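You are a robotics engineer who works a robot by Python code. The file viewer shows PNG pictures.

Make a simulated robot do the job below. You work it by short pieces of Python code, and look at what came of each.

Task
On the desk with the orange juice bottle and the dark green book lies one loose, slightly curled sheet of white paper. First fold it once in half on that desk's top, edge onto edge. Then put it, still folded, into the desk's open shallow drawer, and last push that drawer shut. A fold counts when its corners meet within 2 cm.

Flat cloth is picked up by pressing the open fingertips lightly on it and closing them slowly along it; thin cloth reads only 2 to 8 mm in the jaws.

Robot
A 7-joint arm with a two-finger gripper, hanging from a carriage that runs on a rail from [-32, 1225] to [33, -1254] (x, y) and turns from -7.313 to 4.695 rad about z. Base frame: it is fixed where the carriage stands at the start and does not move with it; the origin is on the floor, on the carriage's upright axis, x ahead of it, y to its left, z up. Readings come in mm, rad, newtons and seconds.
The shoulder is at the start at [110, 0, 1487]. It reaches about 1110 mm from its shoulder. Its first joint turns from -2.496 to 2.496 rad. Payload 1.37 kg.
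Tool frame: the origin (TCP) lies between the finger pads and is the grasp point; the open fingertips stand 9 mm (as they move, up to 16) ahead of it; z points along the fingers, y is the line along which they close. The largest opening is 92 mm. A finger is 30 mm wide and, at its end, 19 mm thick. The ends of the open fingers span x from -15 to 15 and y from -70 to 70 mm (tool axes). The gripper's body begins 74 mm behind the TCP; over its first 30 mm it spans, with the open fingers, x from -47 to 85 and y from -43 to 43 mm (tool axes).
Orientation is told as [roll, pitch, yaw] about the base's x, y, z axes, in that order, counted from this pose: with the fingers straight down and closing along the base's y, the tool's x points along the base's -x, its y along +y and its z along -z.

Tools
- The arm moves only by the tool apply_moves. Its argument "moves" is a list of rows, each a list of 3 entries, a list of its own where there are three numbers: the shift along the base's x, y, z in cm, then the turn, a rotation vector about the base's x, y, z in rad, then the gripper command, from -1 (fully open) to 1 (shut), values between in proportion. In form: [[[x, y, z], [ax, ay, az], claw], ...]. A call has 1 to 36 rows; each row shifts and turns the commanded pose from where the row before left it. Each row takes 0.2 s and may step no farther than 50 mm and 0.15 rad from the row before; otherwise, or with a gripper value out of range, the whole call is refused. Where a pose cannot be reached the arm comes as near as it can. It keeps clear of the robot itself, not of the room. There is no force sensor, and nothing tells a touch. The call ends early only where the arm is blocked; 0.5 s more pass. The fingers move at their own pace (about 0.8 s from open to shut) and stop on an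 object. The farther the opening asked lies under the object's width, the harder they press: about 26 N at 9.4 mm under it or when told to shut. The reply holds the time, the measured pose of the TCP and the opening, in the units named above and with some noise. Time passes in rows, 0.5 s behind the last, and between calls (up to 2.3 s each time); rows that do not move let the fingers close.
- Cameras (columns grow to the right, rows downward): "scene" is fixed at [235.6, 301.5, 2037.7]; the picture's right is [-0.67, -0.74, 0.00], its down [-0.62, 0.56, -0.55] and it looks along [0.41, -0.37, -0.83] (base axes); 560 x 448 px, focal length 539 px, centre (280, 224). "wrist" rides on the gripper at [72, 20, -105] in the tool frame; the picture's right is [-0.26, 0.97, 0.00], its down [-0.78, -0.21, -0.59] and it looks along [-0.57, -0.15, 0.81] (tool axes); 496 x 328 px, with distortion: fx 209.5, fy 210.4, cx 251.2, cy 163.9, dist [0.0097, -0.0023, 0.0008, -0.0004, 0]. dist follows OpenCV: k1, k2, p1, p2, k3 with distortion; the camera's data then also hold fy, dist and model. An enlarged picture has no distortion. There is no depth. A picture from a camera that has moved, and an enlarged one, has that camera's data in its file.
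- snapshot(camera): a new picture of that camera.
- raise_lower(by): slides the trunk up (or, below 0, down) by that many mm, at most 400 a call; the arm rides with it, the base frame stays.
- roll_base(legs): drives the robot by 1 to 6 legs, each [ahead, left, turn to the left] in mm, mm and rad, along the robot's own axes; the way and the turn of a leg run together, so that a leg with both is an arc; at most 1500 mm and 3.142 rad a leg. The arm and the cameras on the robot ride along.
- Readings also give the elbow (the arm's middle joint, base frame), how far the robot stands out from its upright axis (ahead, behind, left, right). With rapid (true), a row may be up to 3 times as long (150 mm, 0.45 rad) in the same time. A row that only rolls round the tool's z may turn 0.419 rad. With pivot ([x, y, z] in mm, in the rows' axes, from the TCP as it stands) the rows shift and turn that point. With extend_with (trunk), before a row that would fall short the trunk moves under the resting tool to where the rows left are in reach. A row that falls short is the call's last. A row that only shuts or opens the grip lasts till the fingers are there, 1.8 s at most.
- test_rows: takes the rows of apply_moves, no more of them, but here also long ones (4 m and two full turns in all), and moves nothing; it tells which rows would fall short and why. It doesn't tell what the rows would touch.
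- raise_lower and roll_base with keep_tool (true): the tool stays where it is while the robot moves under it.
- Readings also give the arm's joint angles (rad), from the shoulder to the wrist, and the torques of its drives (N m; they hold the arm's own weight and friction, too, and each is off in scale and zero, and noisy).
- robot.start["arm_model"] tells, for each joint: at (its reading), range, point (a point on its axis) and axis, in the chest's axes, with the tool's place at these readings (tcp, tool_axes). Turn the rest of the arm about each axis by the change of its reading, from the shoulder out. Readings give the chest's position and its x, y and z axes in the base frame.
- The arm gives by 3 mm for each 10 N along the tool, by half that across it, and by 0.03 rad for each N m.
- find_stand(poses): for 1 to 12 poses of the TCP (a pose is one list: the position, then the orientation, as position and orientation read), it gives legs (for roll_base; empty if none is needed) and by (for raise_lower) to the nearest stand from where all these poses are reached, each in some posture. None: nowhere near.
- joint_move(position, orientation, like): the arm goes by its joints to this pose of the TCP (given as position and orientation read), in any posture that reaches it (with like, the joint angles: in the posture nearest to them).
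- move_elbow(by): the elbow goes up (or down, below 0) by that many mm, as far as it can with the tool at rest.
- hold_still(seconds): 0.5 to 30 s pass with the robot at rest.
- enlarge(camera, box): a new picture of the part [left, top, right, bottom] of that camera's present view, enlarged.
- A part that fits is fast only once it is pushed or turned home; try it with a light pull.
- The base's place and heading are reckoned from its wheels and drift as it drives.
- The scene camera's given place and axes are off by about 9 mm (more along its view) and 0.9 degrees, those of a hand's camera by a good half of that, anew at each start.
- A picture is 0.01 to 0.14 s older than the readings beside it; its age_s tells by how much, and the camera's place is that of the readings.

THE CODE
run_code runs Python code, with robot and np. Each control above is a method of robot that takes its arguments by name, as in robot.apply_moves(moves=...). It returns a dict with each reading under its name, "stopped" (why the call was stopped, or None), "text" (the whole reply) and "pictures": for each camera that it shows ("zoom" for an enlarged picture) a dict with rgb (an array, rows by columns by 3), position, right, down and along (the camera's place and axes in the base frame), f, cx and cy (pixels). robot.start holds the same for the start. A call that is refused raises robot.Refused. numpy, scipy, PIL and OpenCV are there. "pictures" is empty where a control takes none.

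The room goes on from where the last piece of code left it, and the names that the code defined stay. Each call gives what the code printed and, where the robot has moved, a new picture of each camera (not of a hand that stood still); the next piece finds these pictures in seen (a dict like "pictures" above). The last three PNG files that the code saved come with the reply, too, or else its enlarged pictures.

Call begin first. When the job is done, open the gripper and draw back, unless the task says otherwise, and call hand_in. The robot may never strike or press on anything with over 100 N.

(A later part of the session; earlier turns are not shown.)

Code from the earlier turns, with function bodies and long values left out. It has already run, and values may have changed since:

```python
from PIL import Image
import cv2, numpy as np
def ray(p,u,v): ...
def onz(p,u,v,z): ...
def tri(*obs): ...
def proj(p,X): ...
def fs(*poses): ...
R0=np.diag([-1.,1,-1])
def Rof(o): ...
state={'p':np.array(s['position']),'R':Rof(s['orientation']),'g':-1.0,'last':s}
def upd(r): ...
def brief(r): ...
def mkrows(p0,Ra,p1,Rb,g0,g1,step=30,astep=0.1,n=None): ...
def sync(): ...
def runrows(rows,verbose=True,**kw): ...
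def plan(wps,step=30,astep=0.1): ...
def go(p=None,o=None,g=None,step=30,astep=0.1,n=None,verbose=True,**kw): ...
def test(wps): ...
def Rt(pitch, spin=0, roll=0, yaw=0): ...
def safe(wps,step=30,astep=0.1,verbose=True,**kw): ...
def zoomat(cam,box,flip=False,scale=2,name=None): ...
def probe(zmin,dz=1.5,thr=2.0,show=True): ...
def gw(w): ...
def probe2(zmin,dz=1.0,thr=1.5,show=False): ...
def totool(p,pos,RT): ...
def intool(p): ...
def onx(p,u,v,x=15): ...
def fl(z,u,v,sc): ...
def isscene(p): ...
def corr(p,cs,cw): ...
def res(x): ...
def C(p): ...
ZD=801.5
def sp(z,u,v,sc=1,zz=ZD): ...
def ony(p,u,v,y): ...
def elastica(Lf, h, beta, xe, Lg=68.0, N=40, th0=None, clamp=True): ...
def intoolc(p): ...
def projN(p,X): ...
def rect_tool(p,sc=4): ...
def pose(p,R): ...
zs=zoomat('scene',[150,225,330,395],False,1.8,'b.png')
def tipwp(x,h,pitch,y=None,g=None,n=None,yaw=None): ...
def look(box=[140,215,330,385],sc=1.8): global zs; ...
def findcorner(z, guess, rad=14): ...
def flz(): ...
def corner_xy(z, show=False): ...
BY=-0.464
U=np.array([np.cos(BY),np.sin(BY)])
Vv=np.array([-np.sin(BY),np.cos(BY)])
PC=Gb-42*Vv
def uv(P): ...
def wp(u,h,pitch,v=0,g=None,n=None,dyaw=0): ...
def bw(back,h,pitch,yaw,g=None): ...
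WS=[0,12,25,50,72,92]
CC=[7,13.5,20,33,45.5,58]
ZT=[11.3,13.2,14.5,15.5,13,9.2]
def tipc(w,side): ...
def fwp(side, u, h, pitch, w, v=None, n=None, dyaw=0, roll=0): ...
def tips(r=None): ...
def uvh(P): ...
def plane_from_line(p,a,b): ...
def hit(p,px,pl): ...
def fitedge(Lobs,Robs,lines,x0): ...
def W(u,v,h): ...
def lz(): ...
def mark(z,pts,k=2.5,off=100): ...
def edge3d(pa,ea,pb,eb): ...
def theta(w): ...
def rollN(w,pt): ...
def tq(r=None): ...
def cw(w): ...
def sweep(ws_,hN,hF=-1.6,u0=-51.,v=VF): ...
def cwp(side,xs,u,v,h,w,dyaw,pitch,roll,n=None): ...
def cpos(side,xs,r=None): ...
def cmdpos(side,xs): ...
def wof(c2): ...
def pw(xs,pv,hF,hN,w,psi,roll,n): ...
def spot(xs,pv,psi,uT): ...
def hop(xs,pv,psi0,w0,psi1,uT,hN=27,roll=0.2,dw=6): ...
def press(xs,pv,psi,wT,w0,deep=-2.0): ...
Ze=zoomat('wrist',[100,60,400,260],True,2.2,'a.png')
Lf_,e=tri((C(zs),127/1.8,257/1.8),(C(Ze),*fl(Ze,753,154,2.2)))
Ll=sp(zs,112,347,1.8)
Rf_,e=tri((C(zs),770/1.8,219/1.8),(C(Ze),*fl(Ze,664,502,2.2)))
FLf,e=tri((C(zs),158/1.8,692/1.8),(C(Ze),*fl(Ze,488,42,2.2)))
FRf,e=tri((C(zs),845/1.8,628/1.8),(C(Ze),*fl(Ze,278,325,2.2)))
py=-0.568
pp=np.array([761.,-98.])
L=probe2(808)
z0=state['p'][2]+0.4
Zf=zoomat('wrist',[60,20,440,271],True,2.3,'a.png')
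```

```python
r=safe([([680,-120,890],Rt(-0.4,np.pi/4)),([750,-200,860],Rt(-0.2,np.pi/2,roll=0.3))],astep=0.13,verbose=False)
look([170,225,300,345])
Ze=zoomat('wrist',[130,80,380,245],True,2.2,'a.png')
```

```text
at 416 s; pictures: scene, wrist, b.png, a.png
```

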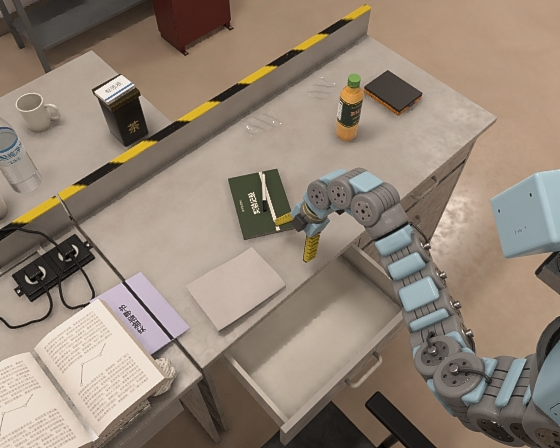

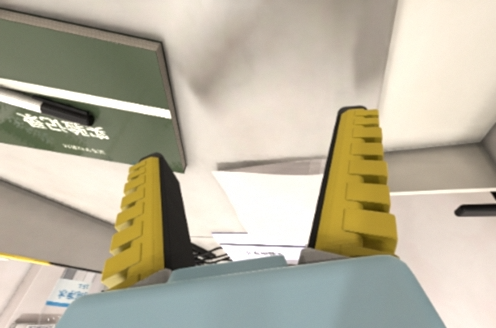

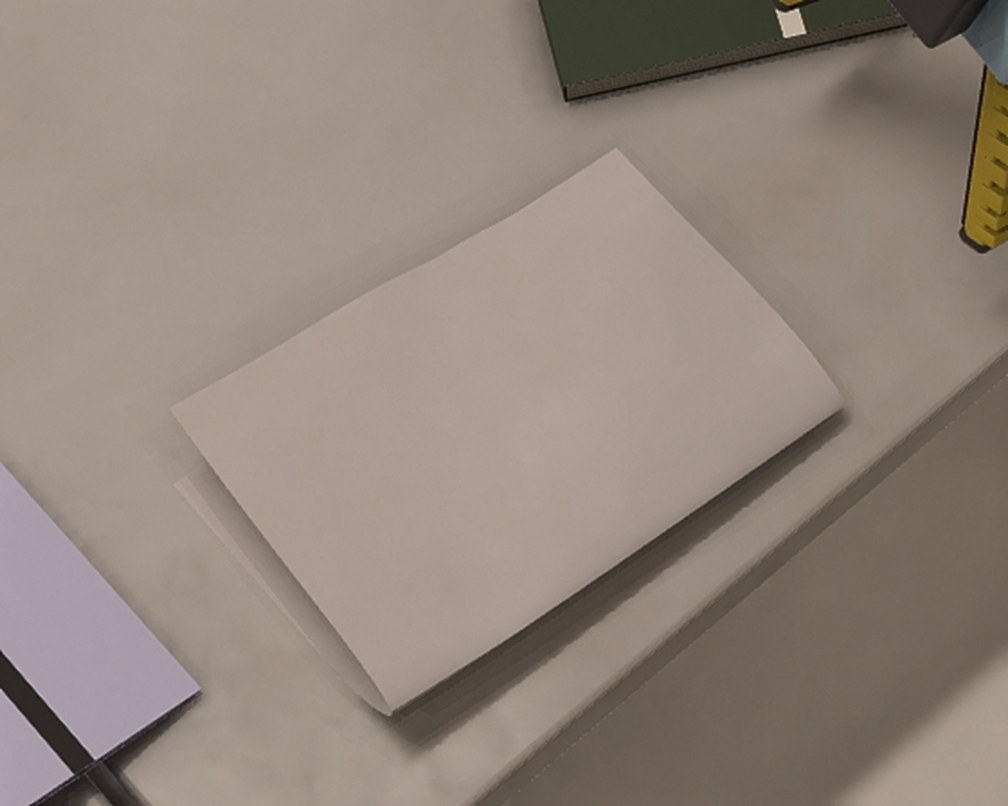

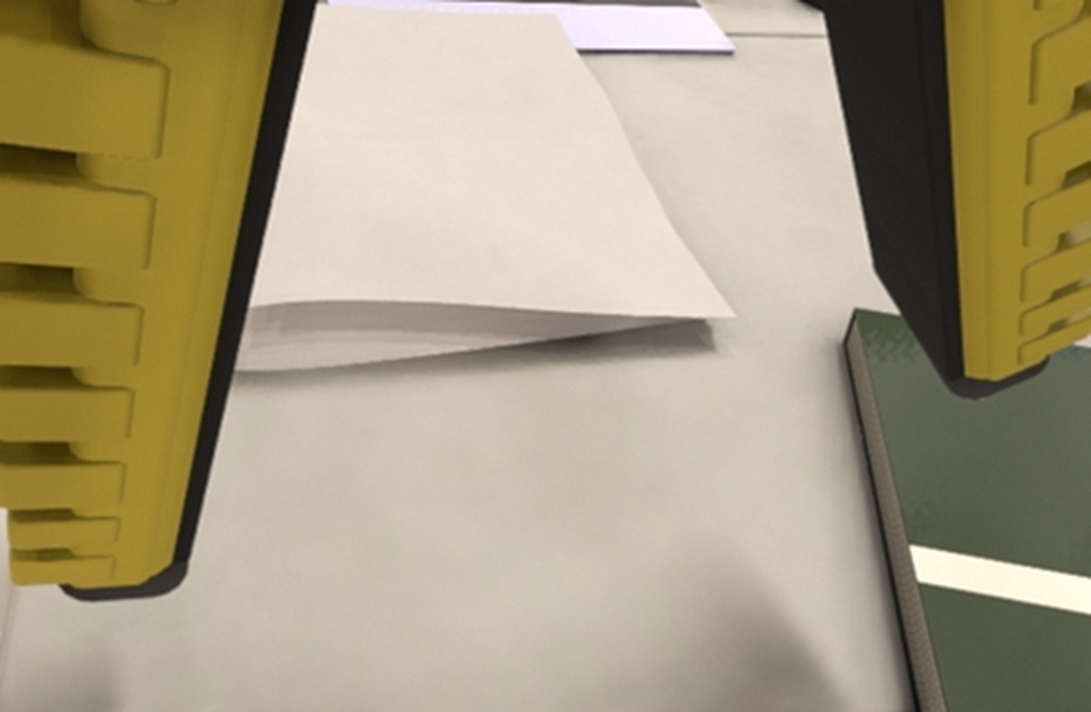

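```python
Lf_,e=tri((C(zs),170/1.8,408/1.8),(C(Ze),*fl(Ze,556,14,2.2)));Ll=sp(zs,174,484,1.8);print('flap L',Lf_,e,'lower L',Ll,np.linalg.norm(Lf_-Ll))
Rf_,e=tri((C(zs),616/1.8,148/1.8),(C(Ze),*fl(Ze,736,318,2.2)));print('flap R',Rf_,e,'lower R',ony(C(Ze),*fl(Ze,707,319,2.2),Rf_[1]))
FLf,e=tri((C(zs),386/1.8,708/1.8),(C(Zf),*fl(Zf,160,490,2.3)));print('fold L',FLf,e)
FRf,e=tri((C(zs),844/1.8,405/1.8),(C(Zf),*fl(Zf,897,386,2.3)));print('fold R',FRf,e)
```

```text
flap L [841.7  84.6 833.8] [0.1, 0.1] lower L [831.1  96.2 801.5] 35.93054711709223
flap R [ 830.2 -119.8  810.2] [0.1, 0.1] lower R [ 821.6 -119.8  810.6]
fold L [696.7  96.3 828.6] [0.9, 0.9]
fold R [ 685.7 -112.1  810.8] [0.0, 0.0]
at 416 s; pictures: none, as the robot has not moved
```

```python
def setframe(FLf,FRf):
    global PC,U,Vv,BY
    d=(np.array(FLf)-FRf)[:2];Vv=d/np.linalg.norm(d);U=np.array([Vv[1],-Vv[0]]);BY=float(np.arctan2(U[1],U[0]));PC=(np.array(FLf)+FRf)[:2]/2
setframe(FLf,FRf);print(PC,BY)
def dab(u,v,deep=-2.5,w=12,pt=-0.12,top=40):
    ws=[cwp(1,0,u,v,top,w,0,pt,0),cwp(1,0,u,v,6,w,0,pt,0,4),cwp(1,0,u,v,deep,w,0,pt,0,4),(None,None,None,1)]
    r=safe(ws,verbose=False)
    if r: print('dab',v,tips()['N'],r['joint torques'],r['joint angles'])
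    return r
def up(top=40): return safe([(state['p']+[0,0,top],None)],step=12,verbose=False)
r=upd(robot.roll_base(legs=[[-1.5,60,0]],keep_tool=True));sync()
r=safe([([720,-100,880],Rt(-0.15,np.pi/2),gw(12))],verbose=False)
if dab(6,88,top=45):
    look([170,225,300,345])
    Zb=zoomat('wrist',[0,0,496,328],False,2,'a.png')
```

```text
[691.2  -7.9] -0.052438538855009965
dab 88 [ 6.4 90.5  0.6] [0.8, 8.53, 4.44, 0.18, -0.24, -0.01, 0.03] [-0.705, 0.227, 0.391, 0.304, 0.583, -0.625, -1.107]
at 423 s; pictures: scene, wrist, b.png, a.png
```

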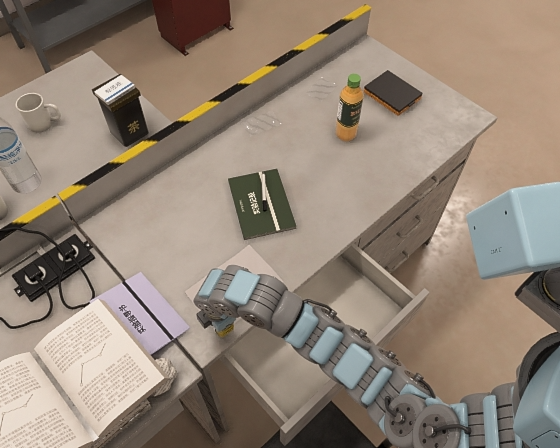

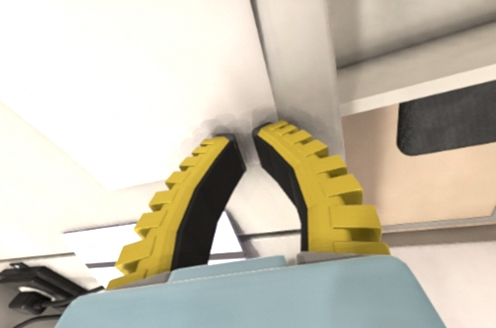

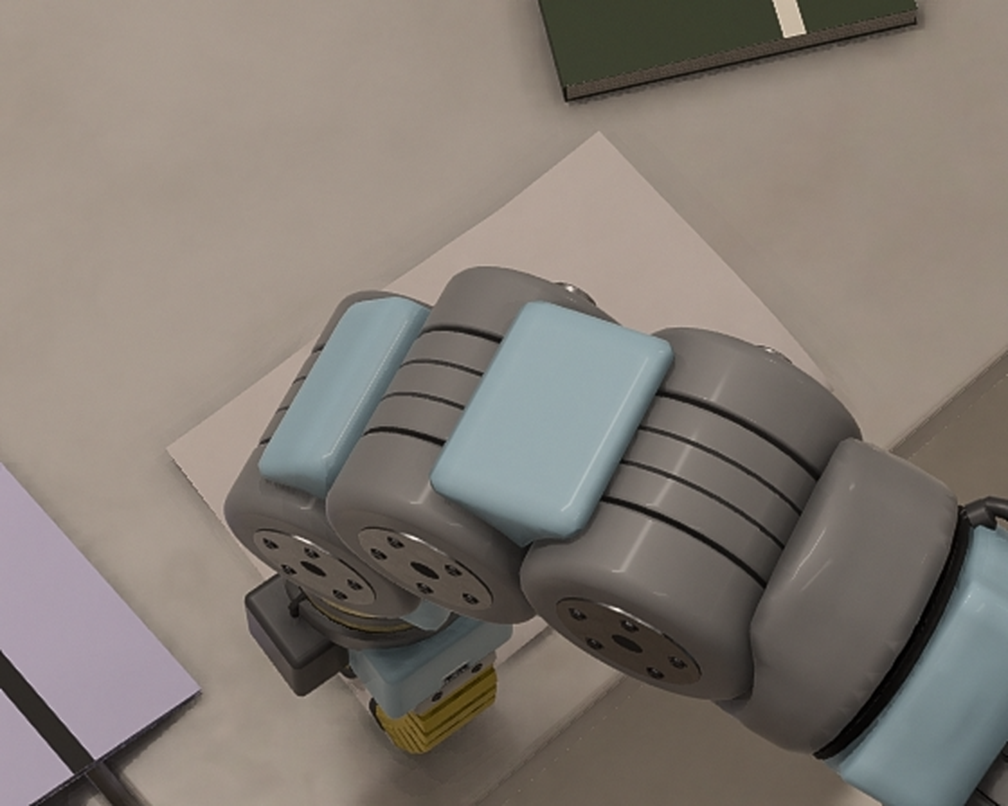

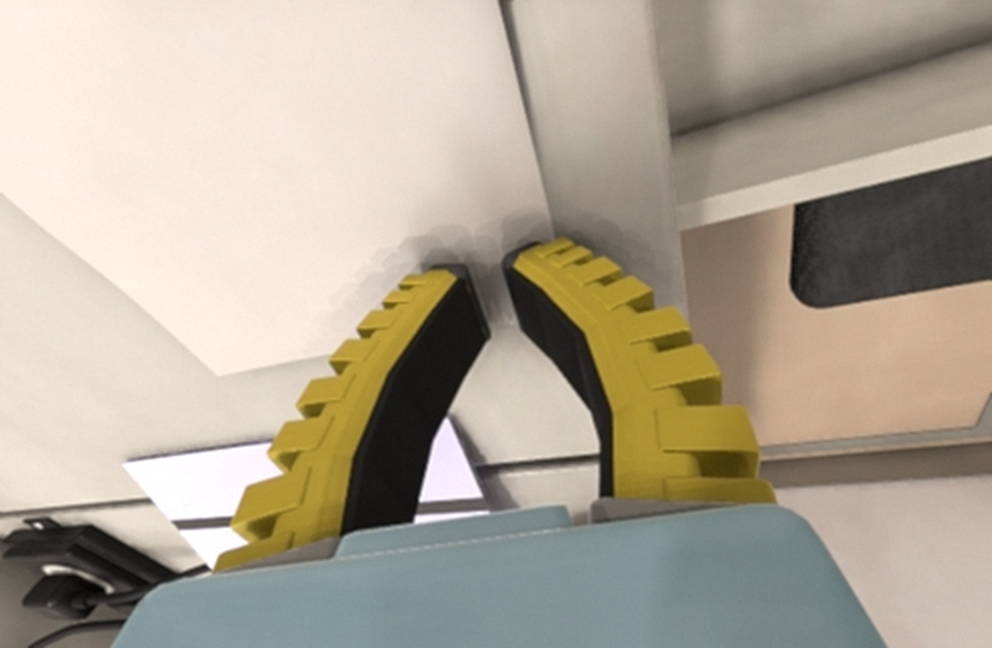

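```python
print([uvh(sp(Zb,*c,2,ZD+2)) for c in ((500,2),(552,225))],'L',uvh(sp(Zb,218,375,2,ZD+2)),uvh(sp(zs,166,449,1.8,ZD+2)))
r=safe([cwp(1,0,6,88,-4.5,12,0,-0.12,0,2),(None,None,None,2)]);up(35)
fr=[]
for v in (66,42,18):
    if not dab(5,v,deep=-4,top=32): break
    fr.append(robot.snapshot(camera='wrist')['pictures']['wrist']['rgb']);up(35)
Image.fromarray(np.hstack(fr)).save('c.png')
r=safe([([750,-200,860],Rt(-0.2,np.pi/2,roll=0.3),-1)],astep=0.13,verbose=False)
look([170,225,300,345])
Ze=zoomat('wrist',[130,80,380,245],True,2.2,'a.png')
```

```text
[array([-0.6, 18.9,  2. ]), array([-2.1, 71.7,  2. ])] L [150.8 111.    2. ] [147.4 106.1   2. ]
t 423.5 pos [714.9, 81.5, 816.6] ori [-0.121, -0.004, 1.524] w 13.2 stop None
   q [-0.705, 0.227, 0.391, 0.304, 0.583, -0.625, -1.107] tau [0.9, 6.41, 3.8, -1.37, -0.29, 0.23, 0.01] elbow [476.7, -7.9, 1037.2] trunk [-242.0, 339.0]
dab 66 [ 5.9 69.  -0.5] [0.07, 7.28, 4.06, 0.22, -0.21, 0.21, 0.0] [-0.665, 0.216, 0.389, 0.309, 0.599, -0.618, -1.124]
dab 42 [ 5.1 44.5 -1.1] [0.62, 7.6, 5.04, 0.99, -0.21, 0.2, -0.01] [-0.67, 0.206, 0.433, 0.307, 0.681, -0.613, -1.141]
dab 18 [ 4.4 20.  -1.1] [0.62, 7.83, 4.95, 0.95, -0.3, 0.3, -0.03] [-0.616, 0.199, 0.433, 0.319, 0.7, -0.618, -1.162]
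at 437 s; pictures: scene, wrist, c.png, b.png, a.png
```

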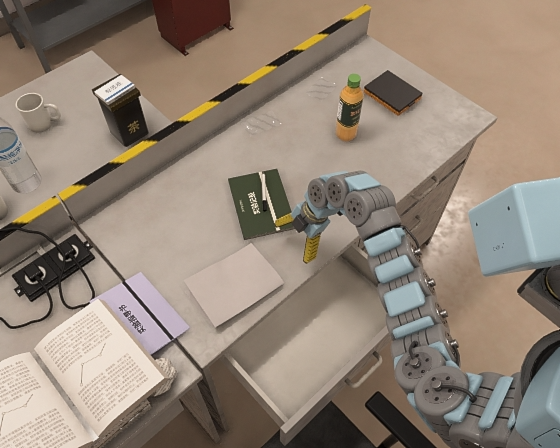

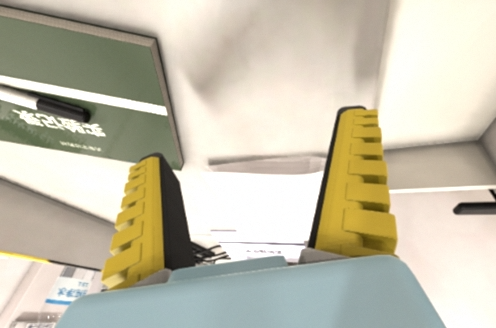

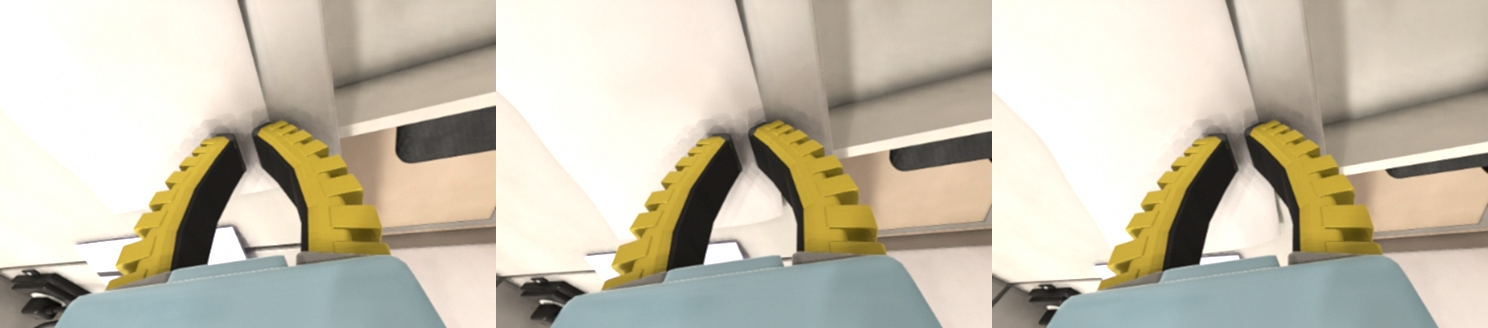

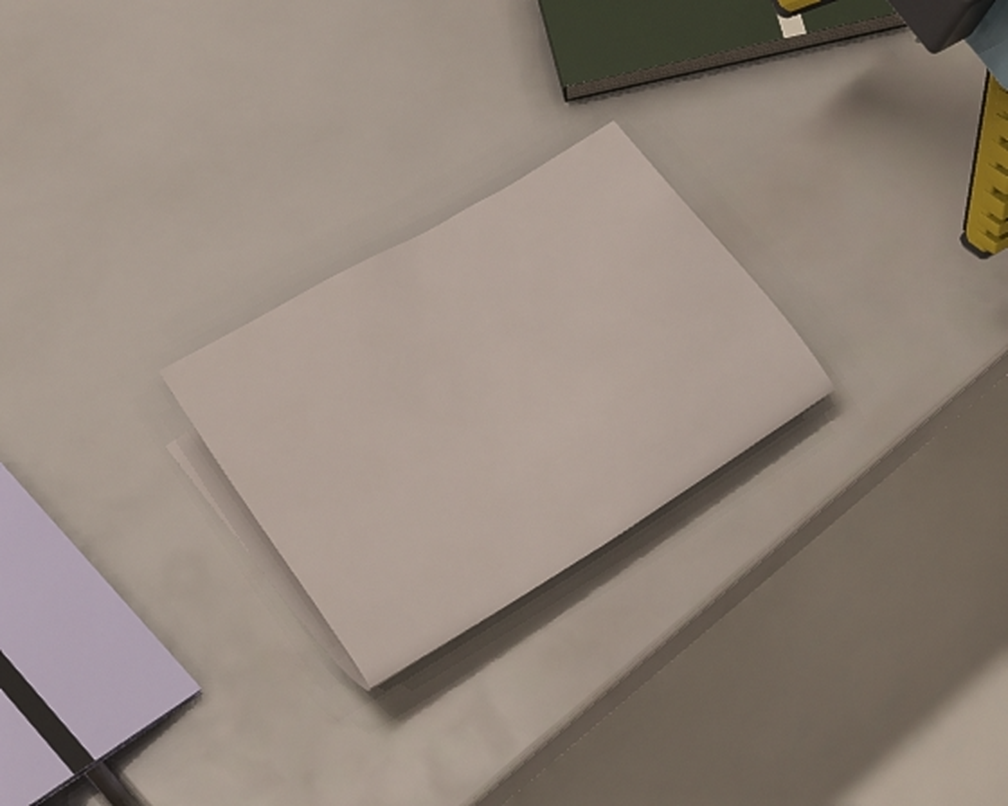

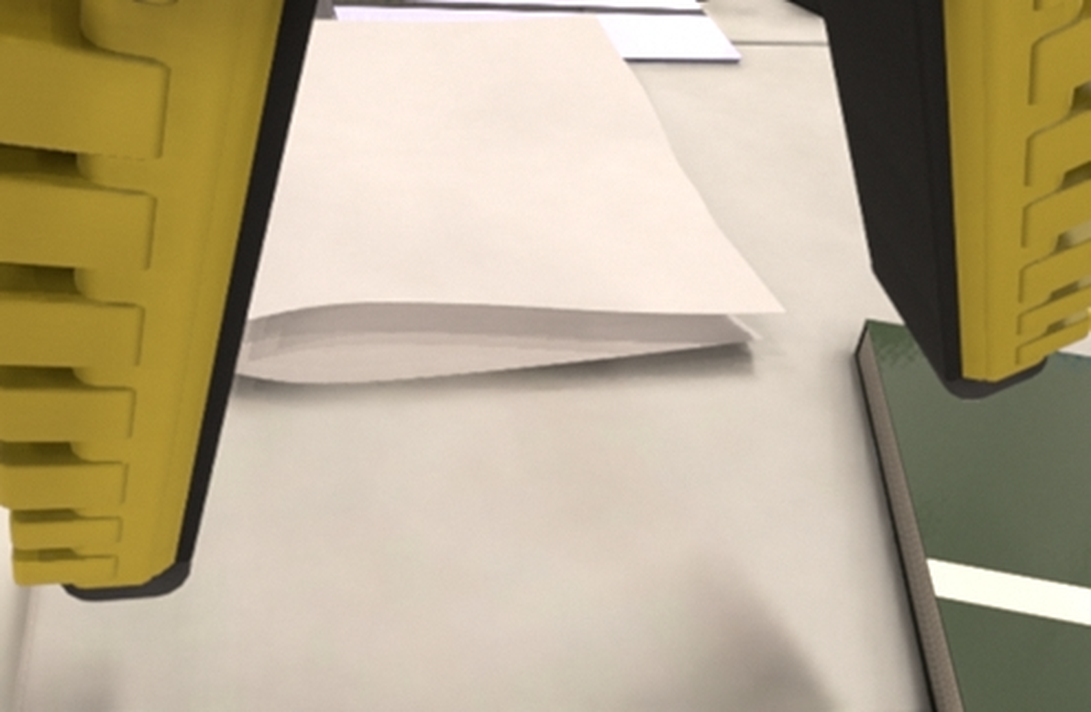

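```python
Lf_,e=tri((C(zs),160/1.8,373/1.8),(C(Ze),*fl(Ze,596,17,2.2)));Ll=sp(zs,166,447,1.8);print('flap L',Lf_,e,'lower L',Ll,np.linalg.norm(Lf_-Ll))
Rf_,e=tri((C(zs),613/1.8,121/1.8),(C(Ze),*fl(Ze,784,312,2.2)));print('flap R',Rf_,e,'lower R',ony(C(Ze),*fl(Ze,752,341,2.2),Rf_[1]))
r=safe([([735,-215,850],Rt(-0.1,np.pi/2,roll=0.45),-1)],astep=0.13,verbose=False)
Ze2=zoomat('wrist',[165,110,345,229],True,2.4,'a.png')
print(Ze2['position'])
```

```text
flap L [853.4  79.8 838.7] [0.2, 0.2] lower L [845.7  89.4 801.5] 39.17506674321348
flap R [ 836.4 -124.   817.8] [0.3, 0.3] lower R [ 828.8 -124.   809.4]
[ 704.4 -322.9  913.1]
at 438 s; pictures: scene, wrist, a.png
```

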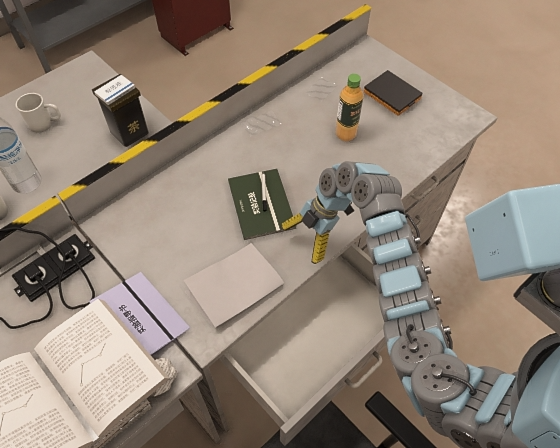

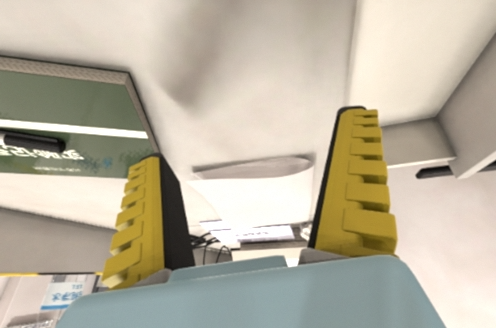

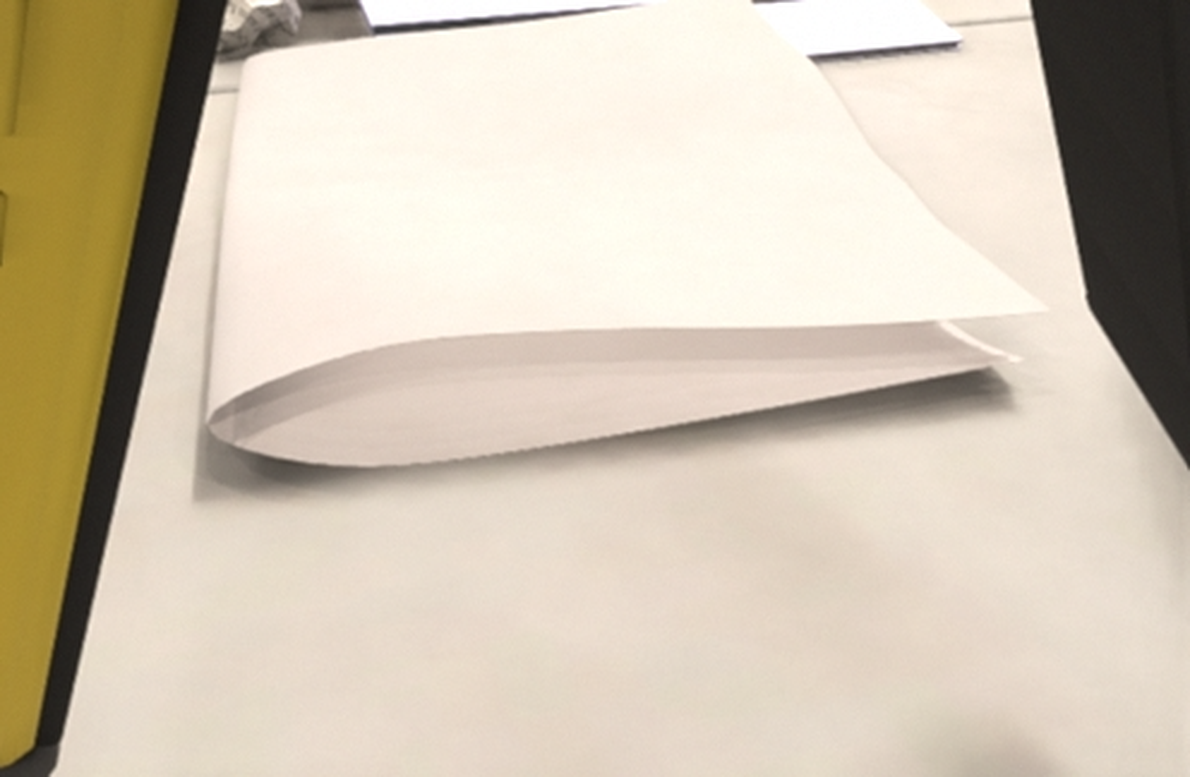

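```python
def curve3d(pa,ea,pb,eb):
    out=[]
    for q in eb:
        best=None
        for a,b in zip(ea[:-1],ea[1:]):
            for t in np.linspace(0,1,40):
                px=np.array(a)+(np.array(b)-a)*t
                X,_=tri((pa,*px),(pb,*q));o,d=ray(pa,*px);er=np.linalg.norm(np.cross(X-o,d))
                if best is None or er<best[0]: best=(er,X)
        out.append(np.r_[best[1][:2],best[1][2]-ZD,best[0]])
    return np.array(out)
S=lambda L,sc:[(a/sc,b/sc) for a,b in L]
print('open edge');print(curve3d(C(zs),S([(160,373),(240,327),(330,276),(415,237),(500,190),(560,153),(613,121)],1.8),C(Ze),[fl(Ze,*c,2.2) for c in [(596,17),(625,60),(650,105),(680,163),(720,225),(750,265),(784,312)]]))
print('left edge');print(curve3d(C(zs),S([(160,373),(210,447),(260,520),(315,605),(368,688)],1.8),C(Ze2),[fl(Ze2,*c,2.4) for c in [(243,62),(270,50),(370,40),(470,30),(560,19),(680,2)]]))
print('right edge');print(curve3d(C(zs),S([(613,121),(690,205),(770,295),(810,355),(832,393)],1.8),C(Ze2),[fl(Ze2,*c,2.4) for c in [(210,425),(260,385),(340,355),(450,335),(650,327),(850,323),(1050,309)]]))
```

```text
open edge
[[ 853.4   79.8   37.2    0.2]
 [ 851.3   37.8   31.8    0. ]
 [ 852.5   10.9   23.2    0. ]
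 [ 844.3  -36.7   20.3    0. ]
 [ 840.9  -75.7   17.     0. ]
 [ 839.2  -99.1   16.2    0. ]
 [ 837.6 -122.    14.9    0. ]]
left edge
[[707.7  95.5  25.2   0.6]
 [715.   94.9  27.8   0. ]
 [743.6  91.3  29.2   0.1]
 [772.5  87.8  30.5   0.1]
 [798.9  84.9  32.1   0.1]
 [834.9  81.5  35.    0.2]]
right edge
[[ 691.9 -111.4   11.2    0.1]
 [ 700.7 -112.2   17.4    0. ]
 [ 713.7 -113.9   21.5    0.1]
 [ 731.5 -116.6   23.7    0.2]
 [ 764.2 -119.3   21.6    0.1]
 [ 799.  -122.    18.5    0. ]
 [ 836.5 -124.    16.9    0. ]]
at 438 s; pictures: none, as the robot has not moved
```

```python
look([170,225,300,345])
```

```text
at 438 s; pictures: b.png
```

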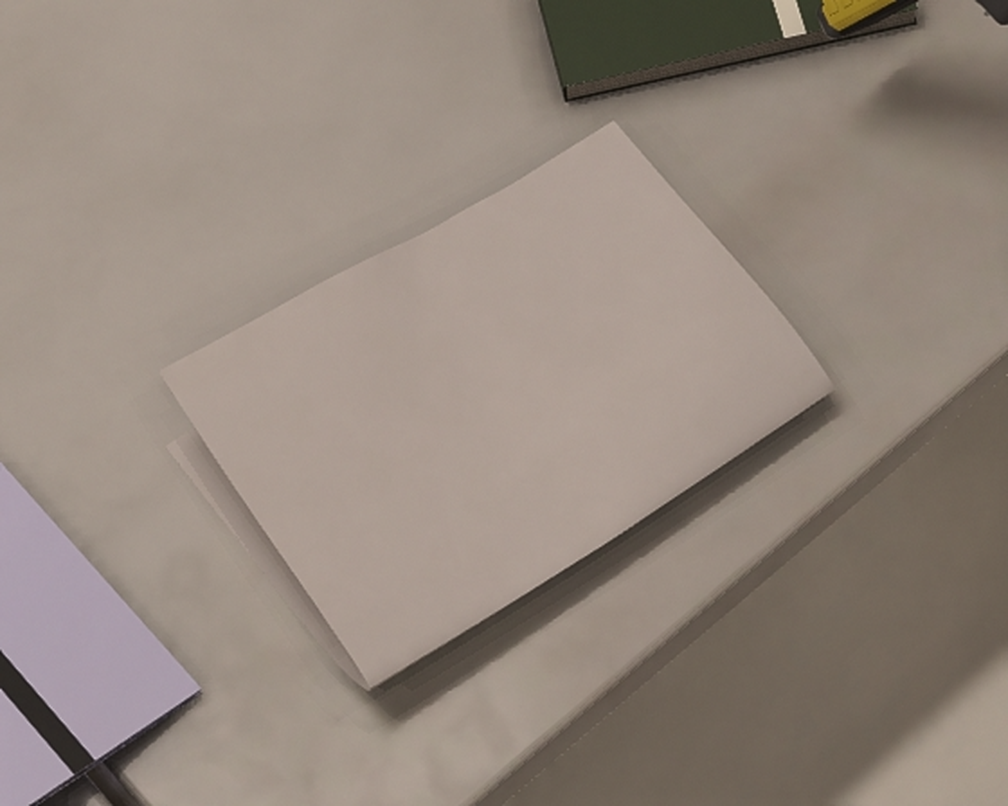

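```python
s=robot.snapshot(camera='scene')['pictures']['scene']
Image.fromarray(s['rgb']).resize((1120,896),Image.LANCZOS).save('a.png')
zw=zoomat('wrist',[100,50,420,262],True,2,'c.png')
print(state['last']['text'])
```

```text
time: 438.1
position: [732.7, -214.0, 852.2]
orientation: [-0.102, -0.449, 1.573]
width: 92.0
joint angles: [-0.162, 0.337, 0.424, 0.152, 0.88, -0.625, -1.951]
joint torques: [0.5, 15.23, 4.58, 4.18, 1.37, 0.0, 0.01]
elbow: [499.9, -238.6, 1095.9]
joints allow a turn about the tool's z of: [5.236, -1.222]
trunk travel left (down, up): [-241.0, 340.0]
robot x, y, heading: [3.2, -71.4, -0.0]
stands out: [802.0, 140.0, 100.0, 310.0]
chest position: [0.7, -73.6, 1322.1]
chest axes: [[1.0, 0.0013, -0.0001], [-0.0013, 1.0, 0.0001], [0.0001, -0.0001, 1.0]]
at 438 s; pictures: a.png, c.png
```

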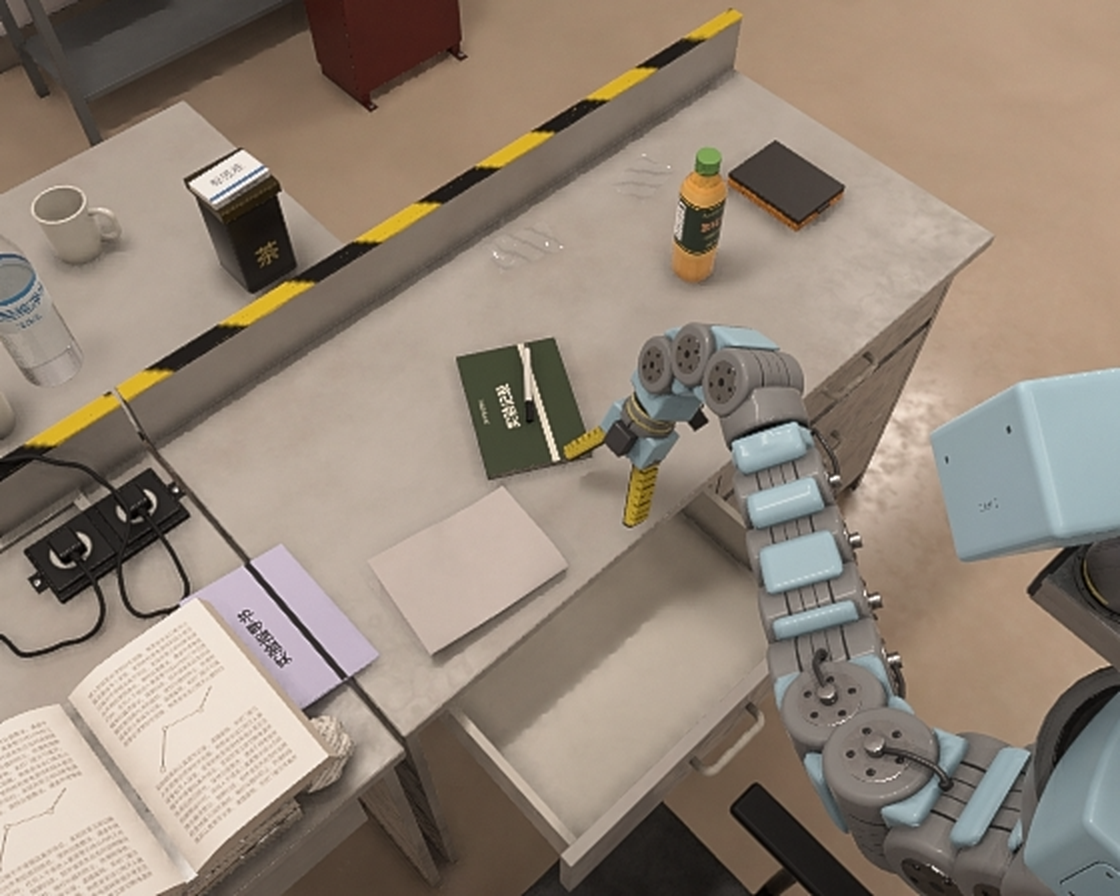

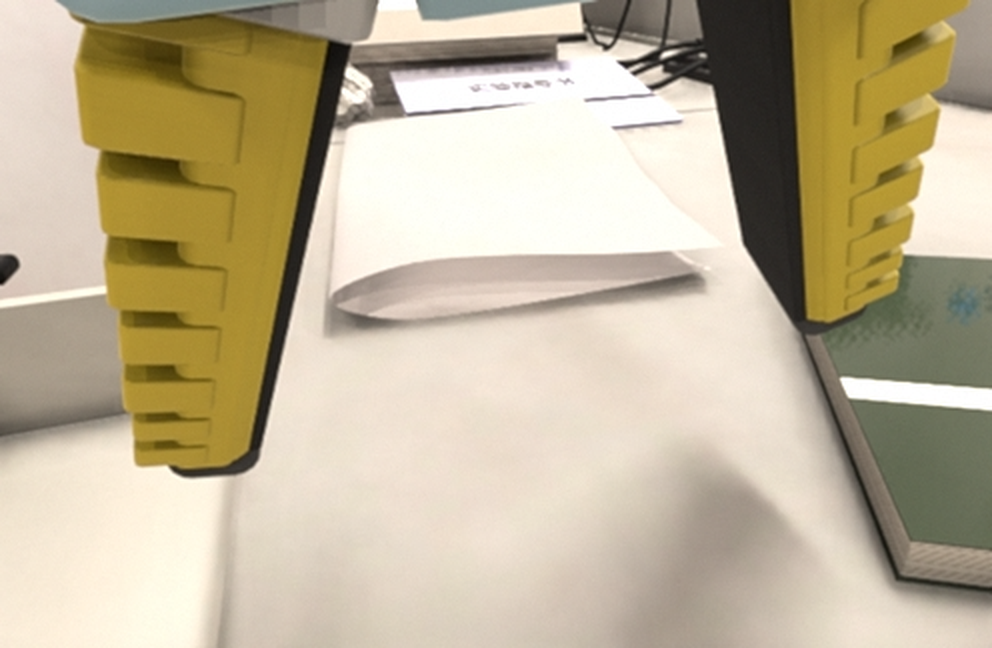

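```python
print(state['p'],state['g'])
R1=Rt(-0.15,-np.pi/2,roll=-0.45)
ws=[((735,-150,930),Rt(-0.15,np.pi/2,roll=0.2),None),((740,0,930),Rt(-0.15,0),None),((750,170,900),R1,None),((750,170,860),R1,None)]
print(test(ws))
print(fs(pose((750,170,860),R1)))
```

```text
[ 735. -215.  850.] -1.0
every row is in reach
([], -200.0)
at 438 s; pictures: scene, wrist
```

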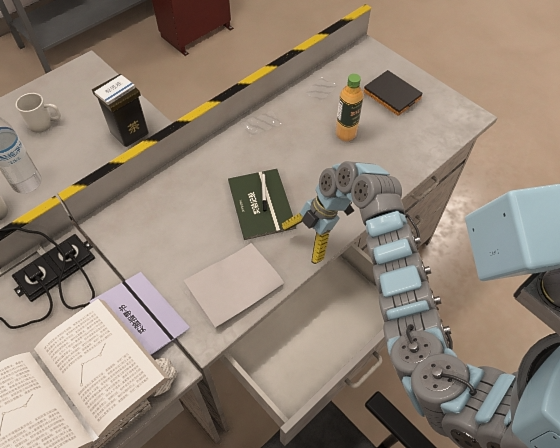

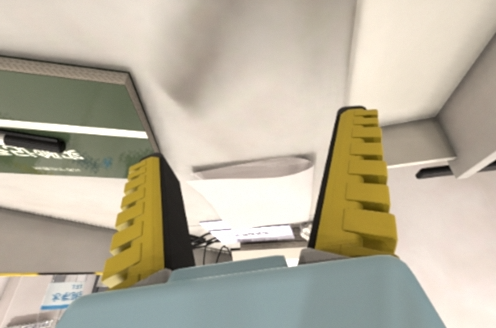

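```python
ws=[((735,-150,930),Rt(-0.15,np.pi/2,roll=0.2),None),((740,0,930),Rt(-0.15,0),None),((750,170,920),R1,None),((750,170,885),R1,None)]
r=safe(ws)
zw=zoomat('wrist',[110,60,400,252],True,2,'c.png')
```

```text
t 446.5 pos [749.3, 171.7, 886.3] ori [0.148, -0.452, -1.57] w 92.0 stop None
   q [-0.909, 0.464, 0.23, 0.045, -0.391, -0.548, 1.972] tau [0.8, 16.31, 0.91, 4.55, -1.28, 0.0, -0.02] elbow [503.7, 206.6, 1159.5] trunk [-219.0, 362.0]
at 446 s; pictures: scene, wrist, c.png
```

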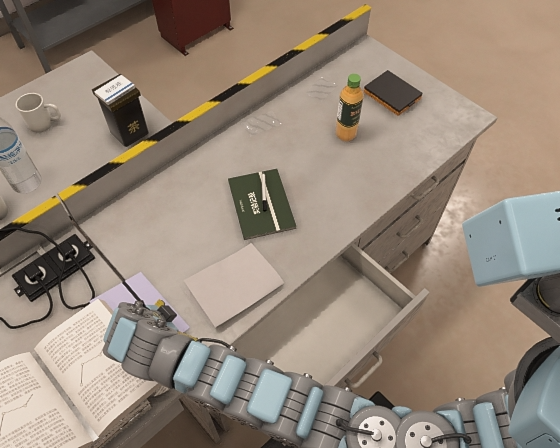

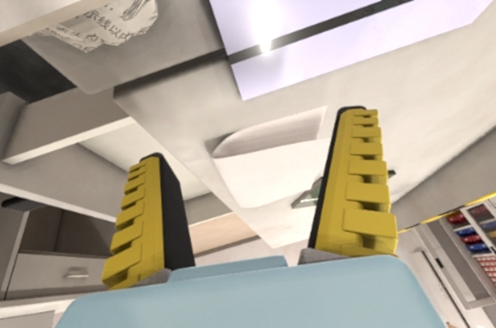

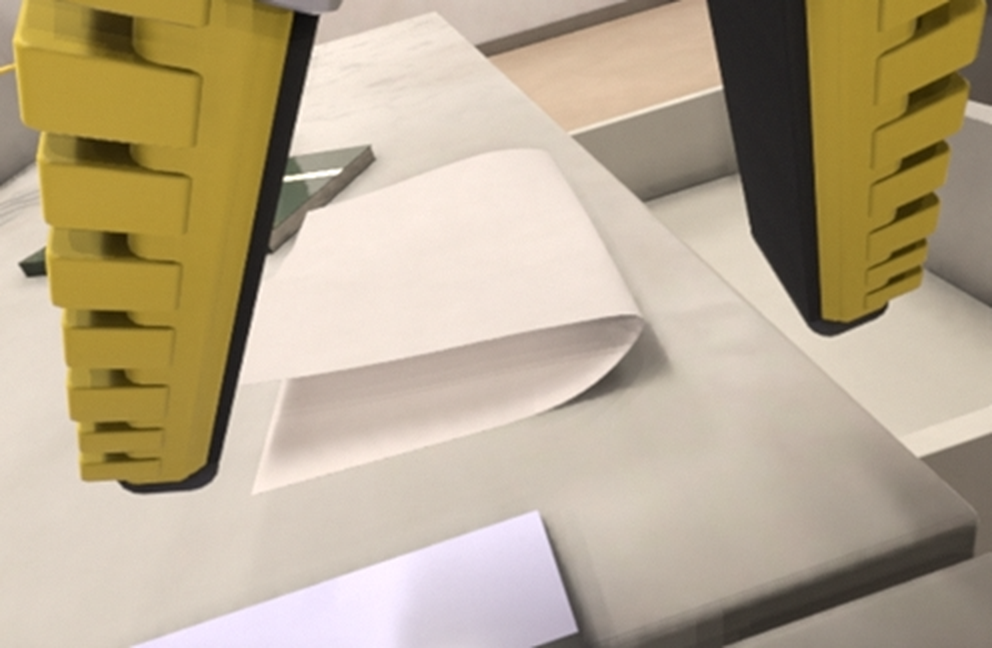

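```python
zw=zoomat('wrist',[195,85,345,184],True,2,'c.png')
zw2=zoomat('wrist',[200,115,280,168],True,2,'d.png')
print(zw['rgb'].shape)
look([170,225,300,345])
```

```text
(324, 496, 3)
at 446 s; pictures: c.png, d.png, b.png
```

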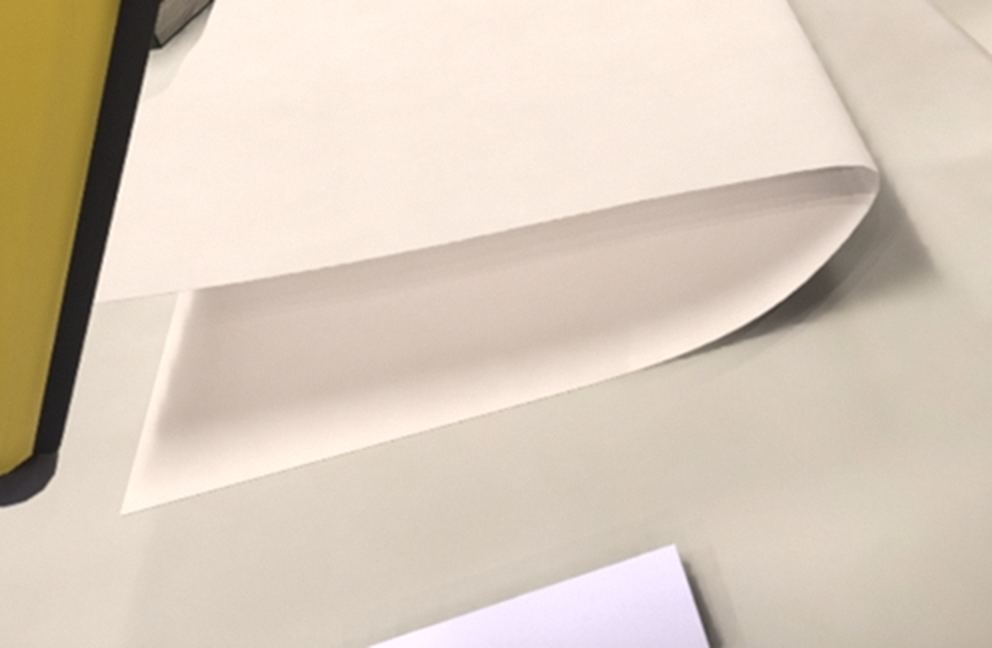

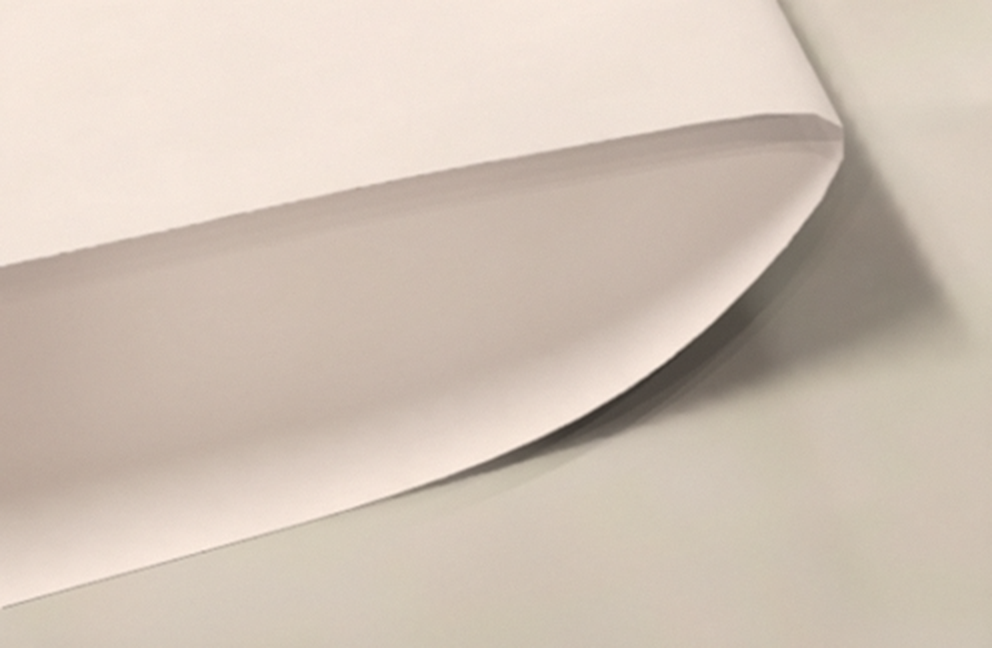

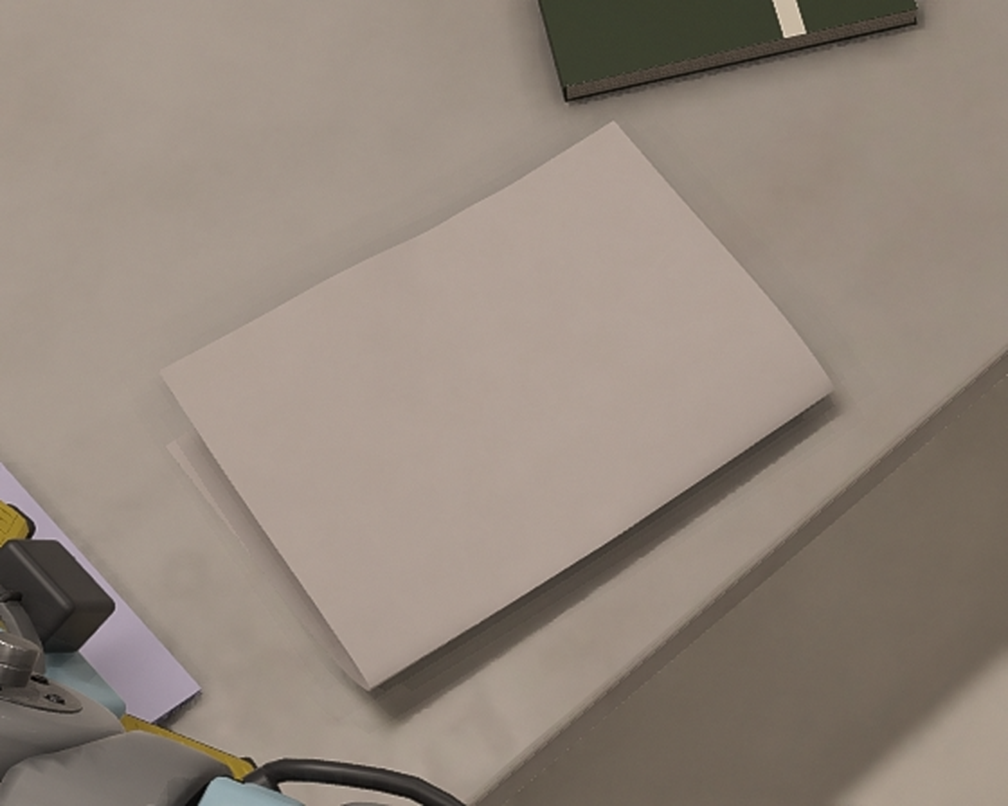

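```python
def onplane(p,u,v,P0,n):
    o,d=ray(p,u,v);return o+d*((np.array(P0)-o)@n)/(d@n)
Z=C(zw);Z2=C(zw2)
print('lowerL',tri((Z,*fl(zw,122,514,2)),(C(zs),167/1.8,444/1.8)))
print('foldL',tri((Z,*fl(zw,878,175,2)),(C(zs),370/1.8,689/1.8)))
print(onz(Z,*fl(zw,122,514,2),ZD))
A=tri((Z,*fl(zw,122,514,2)),(C(zs),167/1.8,444/1.8))[0];B=tri((Z,*fl(zw,878,175,2)),(C(zs),370/1.8,689/1.8))[0]
d=(A-B);d[2]=0;d/=np.linalg.norm(d);n=np.array([-d[1],d[0],0])
pts=[(2,607),(200,553),(400,494),(480,465),(560,429),(640,382),(700,335),(760,277),(800,230),(825,195),(843,160),(842,127),(818,115),(780,114),(700,122),(600,138),(400,178),(200,221),(2,267)]
Q=np.array([onplane(Z2,*fl(zw2,u,v,2),B,n) for u,v in pts])
S=(Q-B)@d;H=Q[:,2]-ZD
for i in range(len(Q)):
    print(round(S[i],1),round(H[i],1), '' if i==0 else (round(np.hypot(S[i]-S[i-1],H[i]-H[i-1]),1),round(np.degrees(np.arctan2(H[i]-H[i-1],-(S[i]-S[i-1]))))))
```

```text
lowerL (array([847. ,  88.2, 800.4]), [0.1, 0.1])
foldL (array([707.7,  95.2, 826.5]), [0.0, 0.0])
[846.4  89.6 801.5]
84.5 -1.1 
65.4 -1.2 (np.float64(19.0), 0)
46.1 -0.7 (np.float64(19.3), 1)
38.3 0.1 (np.float64(7.9), 6)
30.3 1.6 (np.float64(8.1), 11)
22.2 4.4 (np.float64(8.6), 19)
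15.9 7.7 (np.float64(7.1), 28)
9.5 12.2 (np.float64(7.8), 35)
5.2 16.0 (np.float64(5.8), 41)
2.4 18.9 (np.float64(4.0), 47)
0.3 22.0 (np.float64(3.7), 56)
-0.1 25.4 (np.float64(3.4), 83)
1.8 27.3 (np.float64(2.7), 135)
5.0 28.4 (np.float64(3.4), 160)
11.9 29.8 (np.float64(7.1), 169)
20.7 31.0 (np.float64(8.8), 173)
38.2 32.5 (np.float64(17.6), 175)
55.8 33.7 (np.float64(17.6), 176)
73.2 34.5 (np.float64(17.4), 177)
at 446 s; pictures: none, as the robot has not moved
```

```python
print(WS,CC,ZT,R0)
setframe((699,97),(683,-113));print(PC,BY)
SP=-np.pi/2
def cw2(side,xs,u,v,h,w,pitch,roll=0,n=None,dyaw=0,spin=None):
    # side +1: finger nearer the robot (toward -u)
    spin=SP if spin is None else spin
    R=Rt(pitch,spin,yaw=BY+dyaw,roll=roll);q=PC+u*U+v*Vv
    sd=side*(1 if spin>0 else -1)
    off=R.as_matrix()@R0@(tipc(w,sd)+[xs,0,0])
    return (np.array([q[0],q[1],ZD+h+6])-off,R,gw(w),n)
def tips2(r=None):
    r=r or state['last'];M=Rof(r['orientation']).as_matrix()@R0;o=[]
    for sd in (1,-1):
        P=np.array(r['position'])+M@tipc(max(r['width']-0.8,0),sd);o.append(np.round(np.r_[uv(P),P[2]-6-ZD],1))
    return sorted(o,key=lambda a:a[0])
ws=[((740,140,910),Rt(-0.2,SP,roll=-0.2),gw(40)),cw2(1,0,19,84,45,40,-0.3),cw2(1,0,11,84,0,40,-0.3)]
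for w in ws: print(w[0])
print(test(ws))
```

```text
[0, 12, 25, 50, 72, 92] [7, 13.5, 20, 33, 45.5, 58] [11.3, 13.2, 14.5, 15.5, 13, 9.2] [[-1.  0.  0.]
 [ 0.  1.  0.]
 [ 0.  0. -1.]]
[691.  -8.] -0.07604355927911709
(740, 140, 910)
[740.1  72.5 869.4]
[732.1  73.1 824.4]
every row is in reach
at 446 s; pictures: scene, wrist
```

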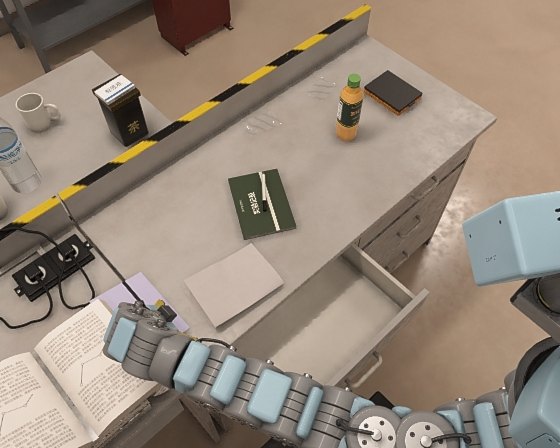

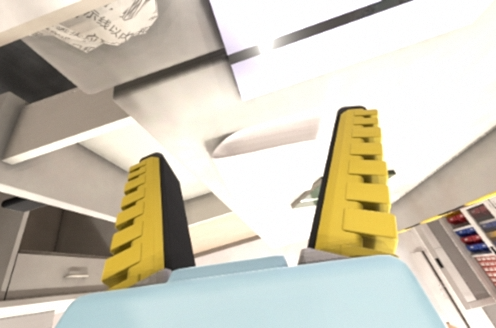

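```python
ws=[((740,140,910),Rt(-0.2,SP,roll=-0.2),gw(40)),cw2(1,0,19,84,45,40,-0.3),cw2(1,0,19,84,30,40,-0.3,n=3),cw2(1,0,13,84,10,40,-0.3,n=5)]
r=safe(ws);print(tips2())
zw=zoomat('wrist',[130,70,370,228],True,2,'c.png')
```

```text
t 450.0 pos [731.5, 74.2, 837.7] ori [0.303, 0.001, -1.643] w 41.2 stop None
   q [-0.871, 0.194, 0.576, 0.323, 0.824, -0.59, 2.169] tau [1.26, 10.79, 8.3, 3.28, -0.44, 0.36, 0.03] elbow [462.3, -34.8, 1036.2] trunk [-219.0, 362.0]
[array([10.1, 85. , 13.1]), array([63.6, 85.2, 29.9])]
at 450 s; pictures: scene, wrist, c.png
```

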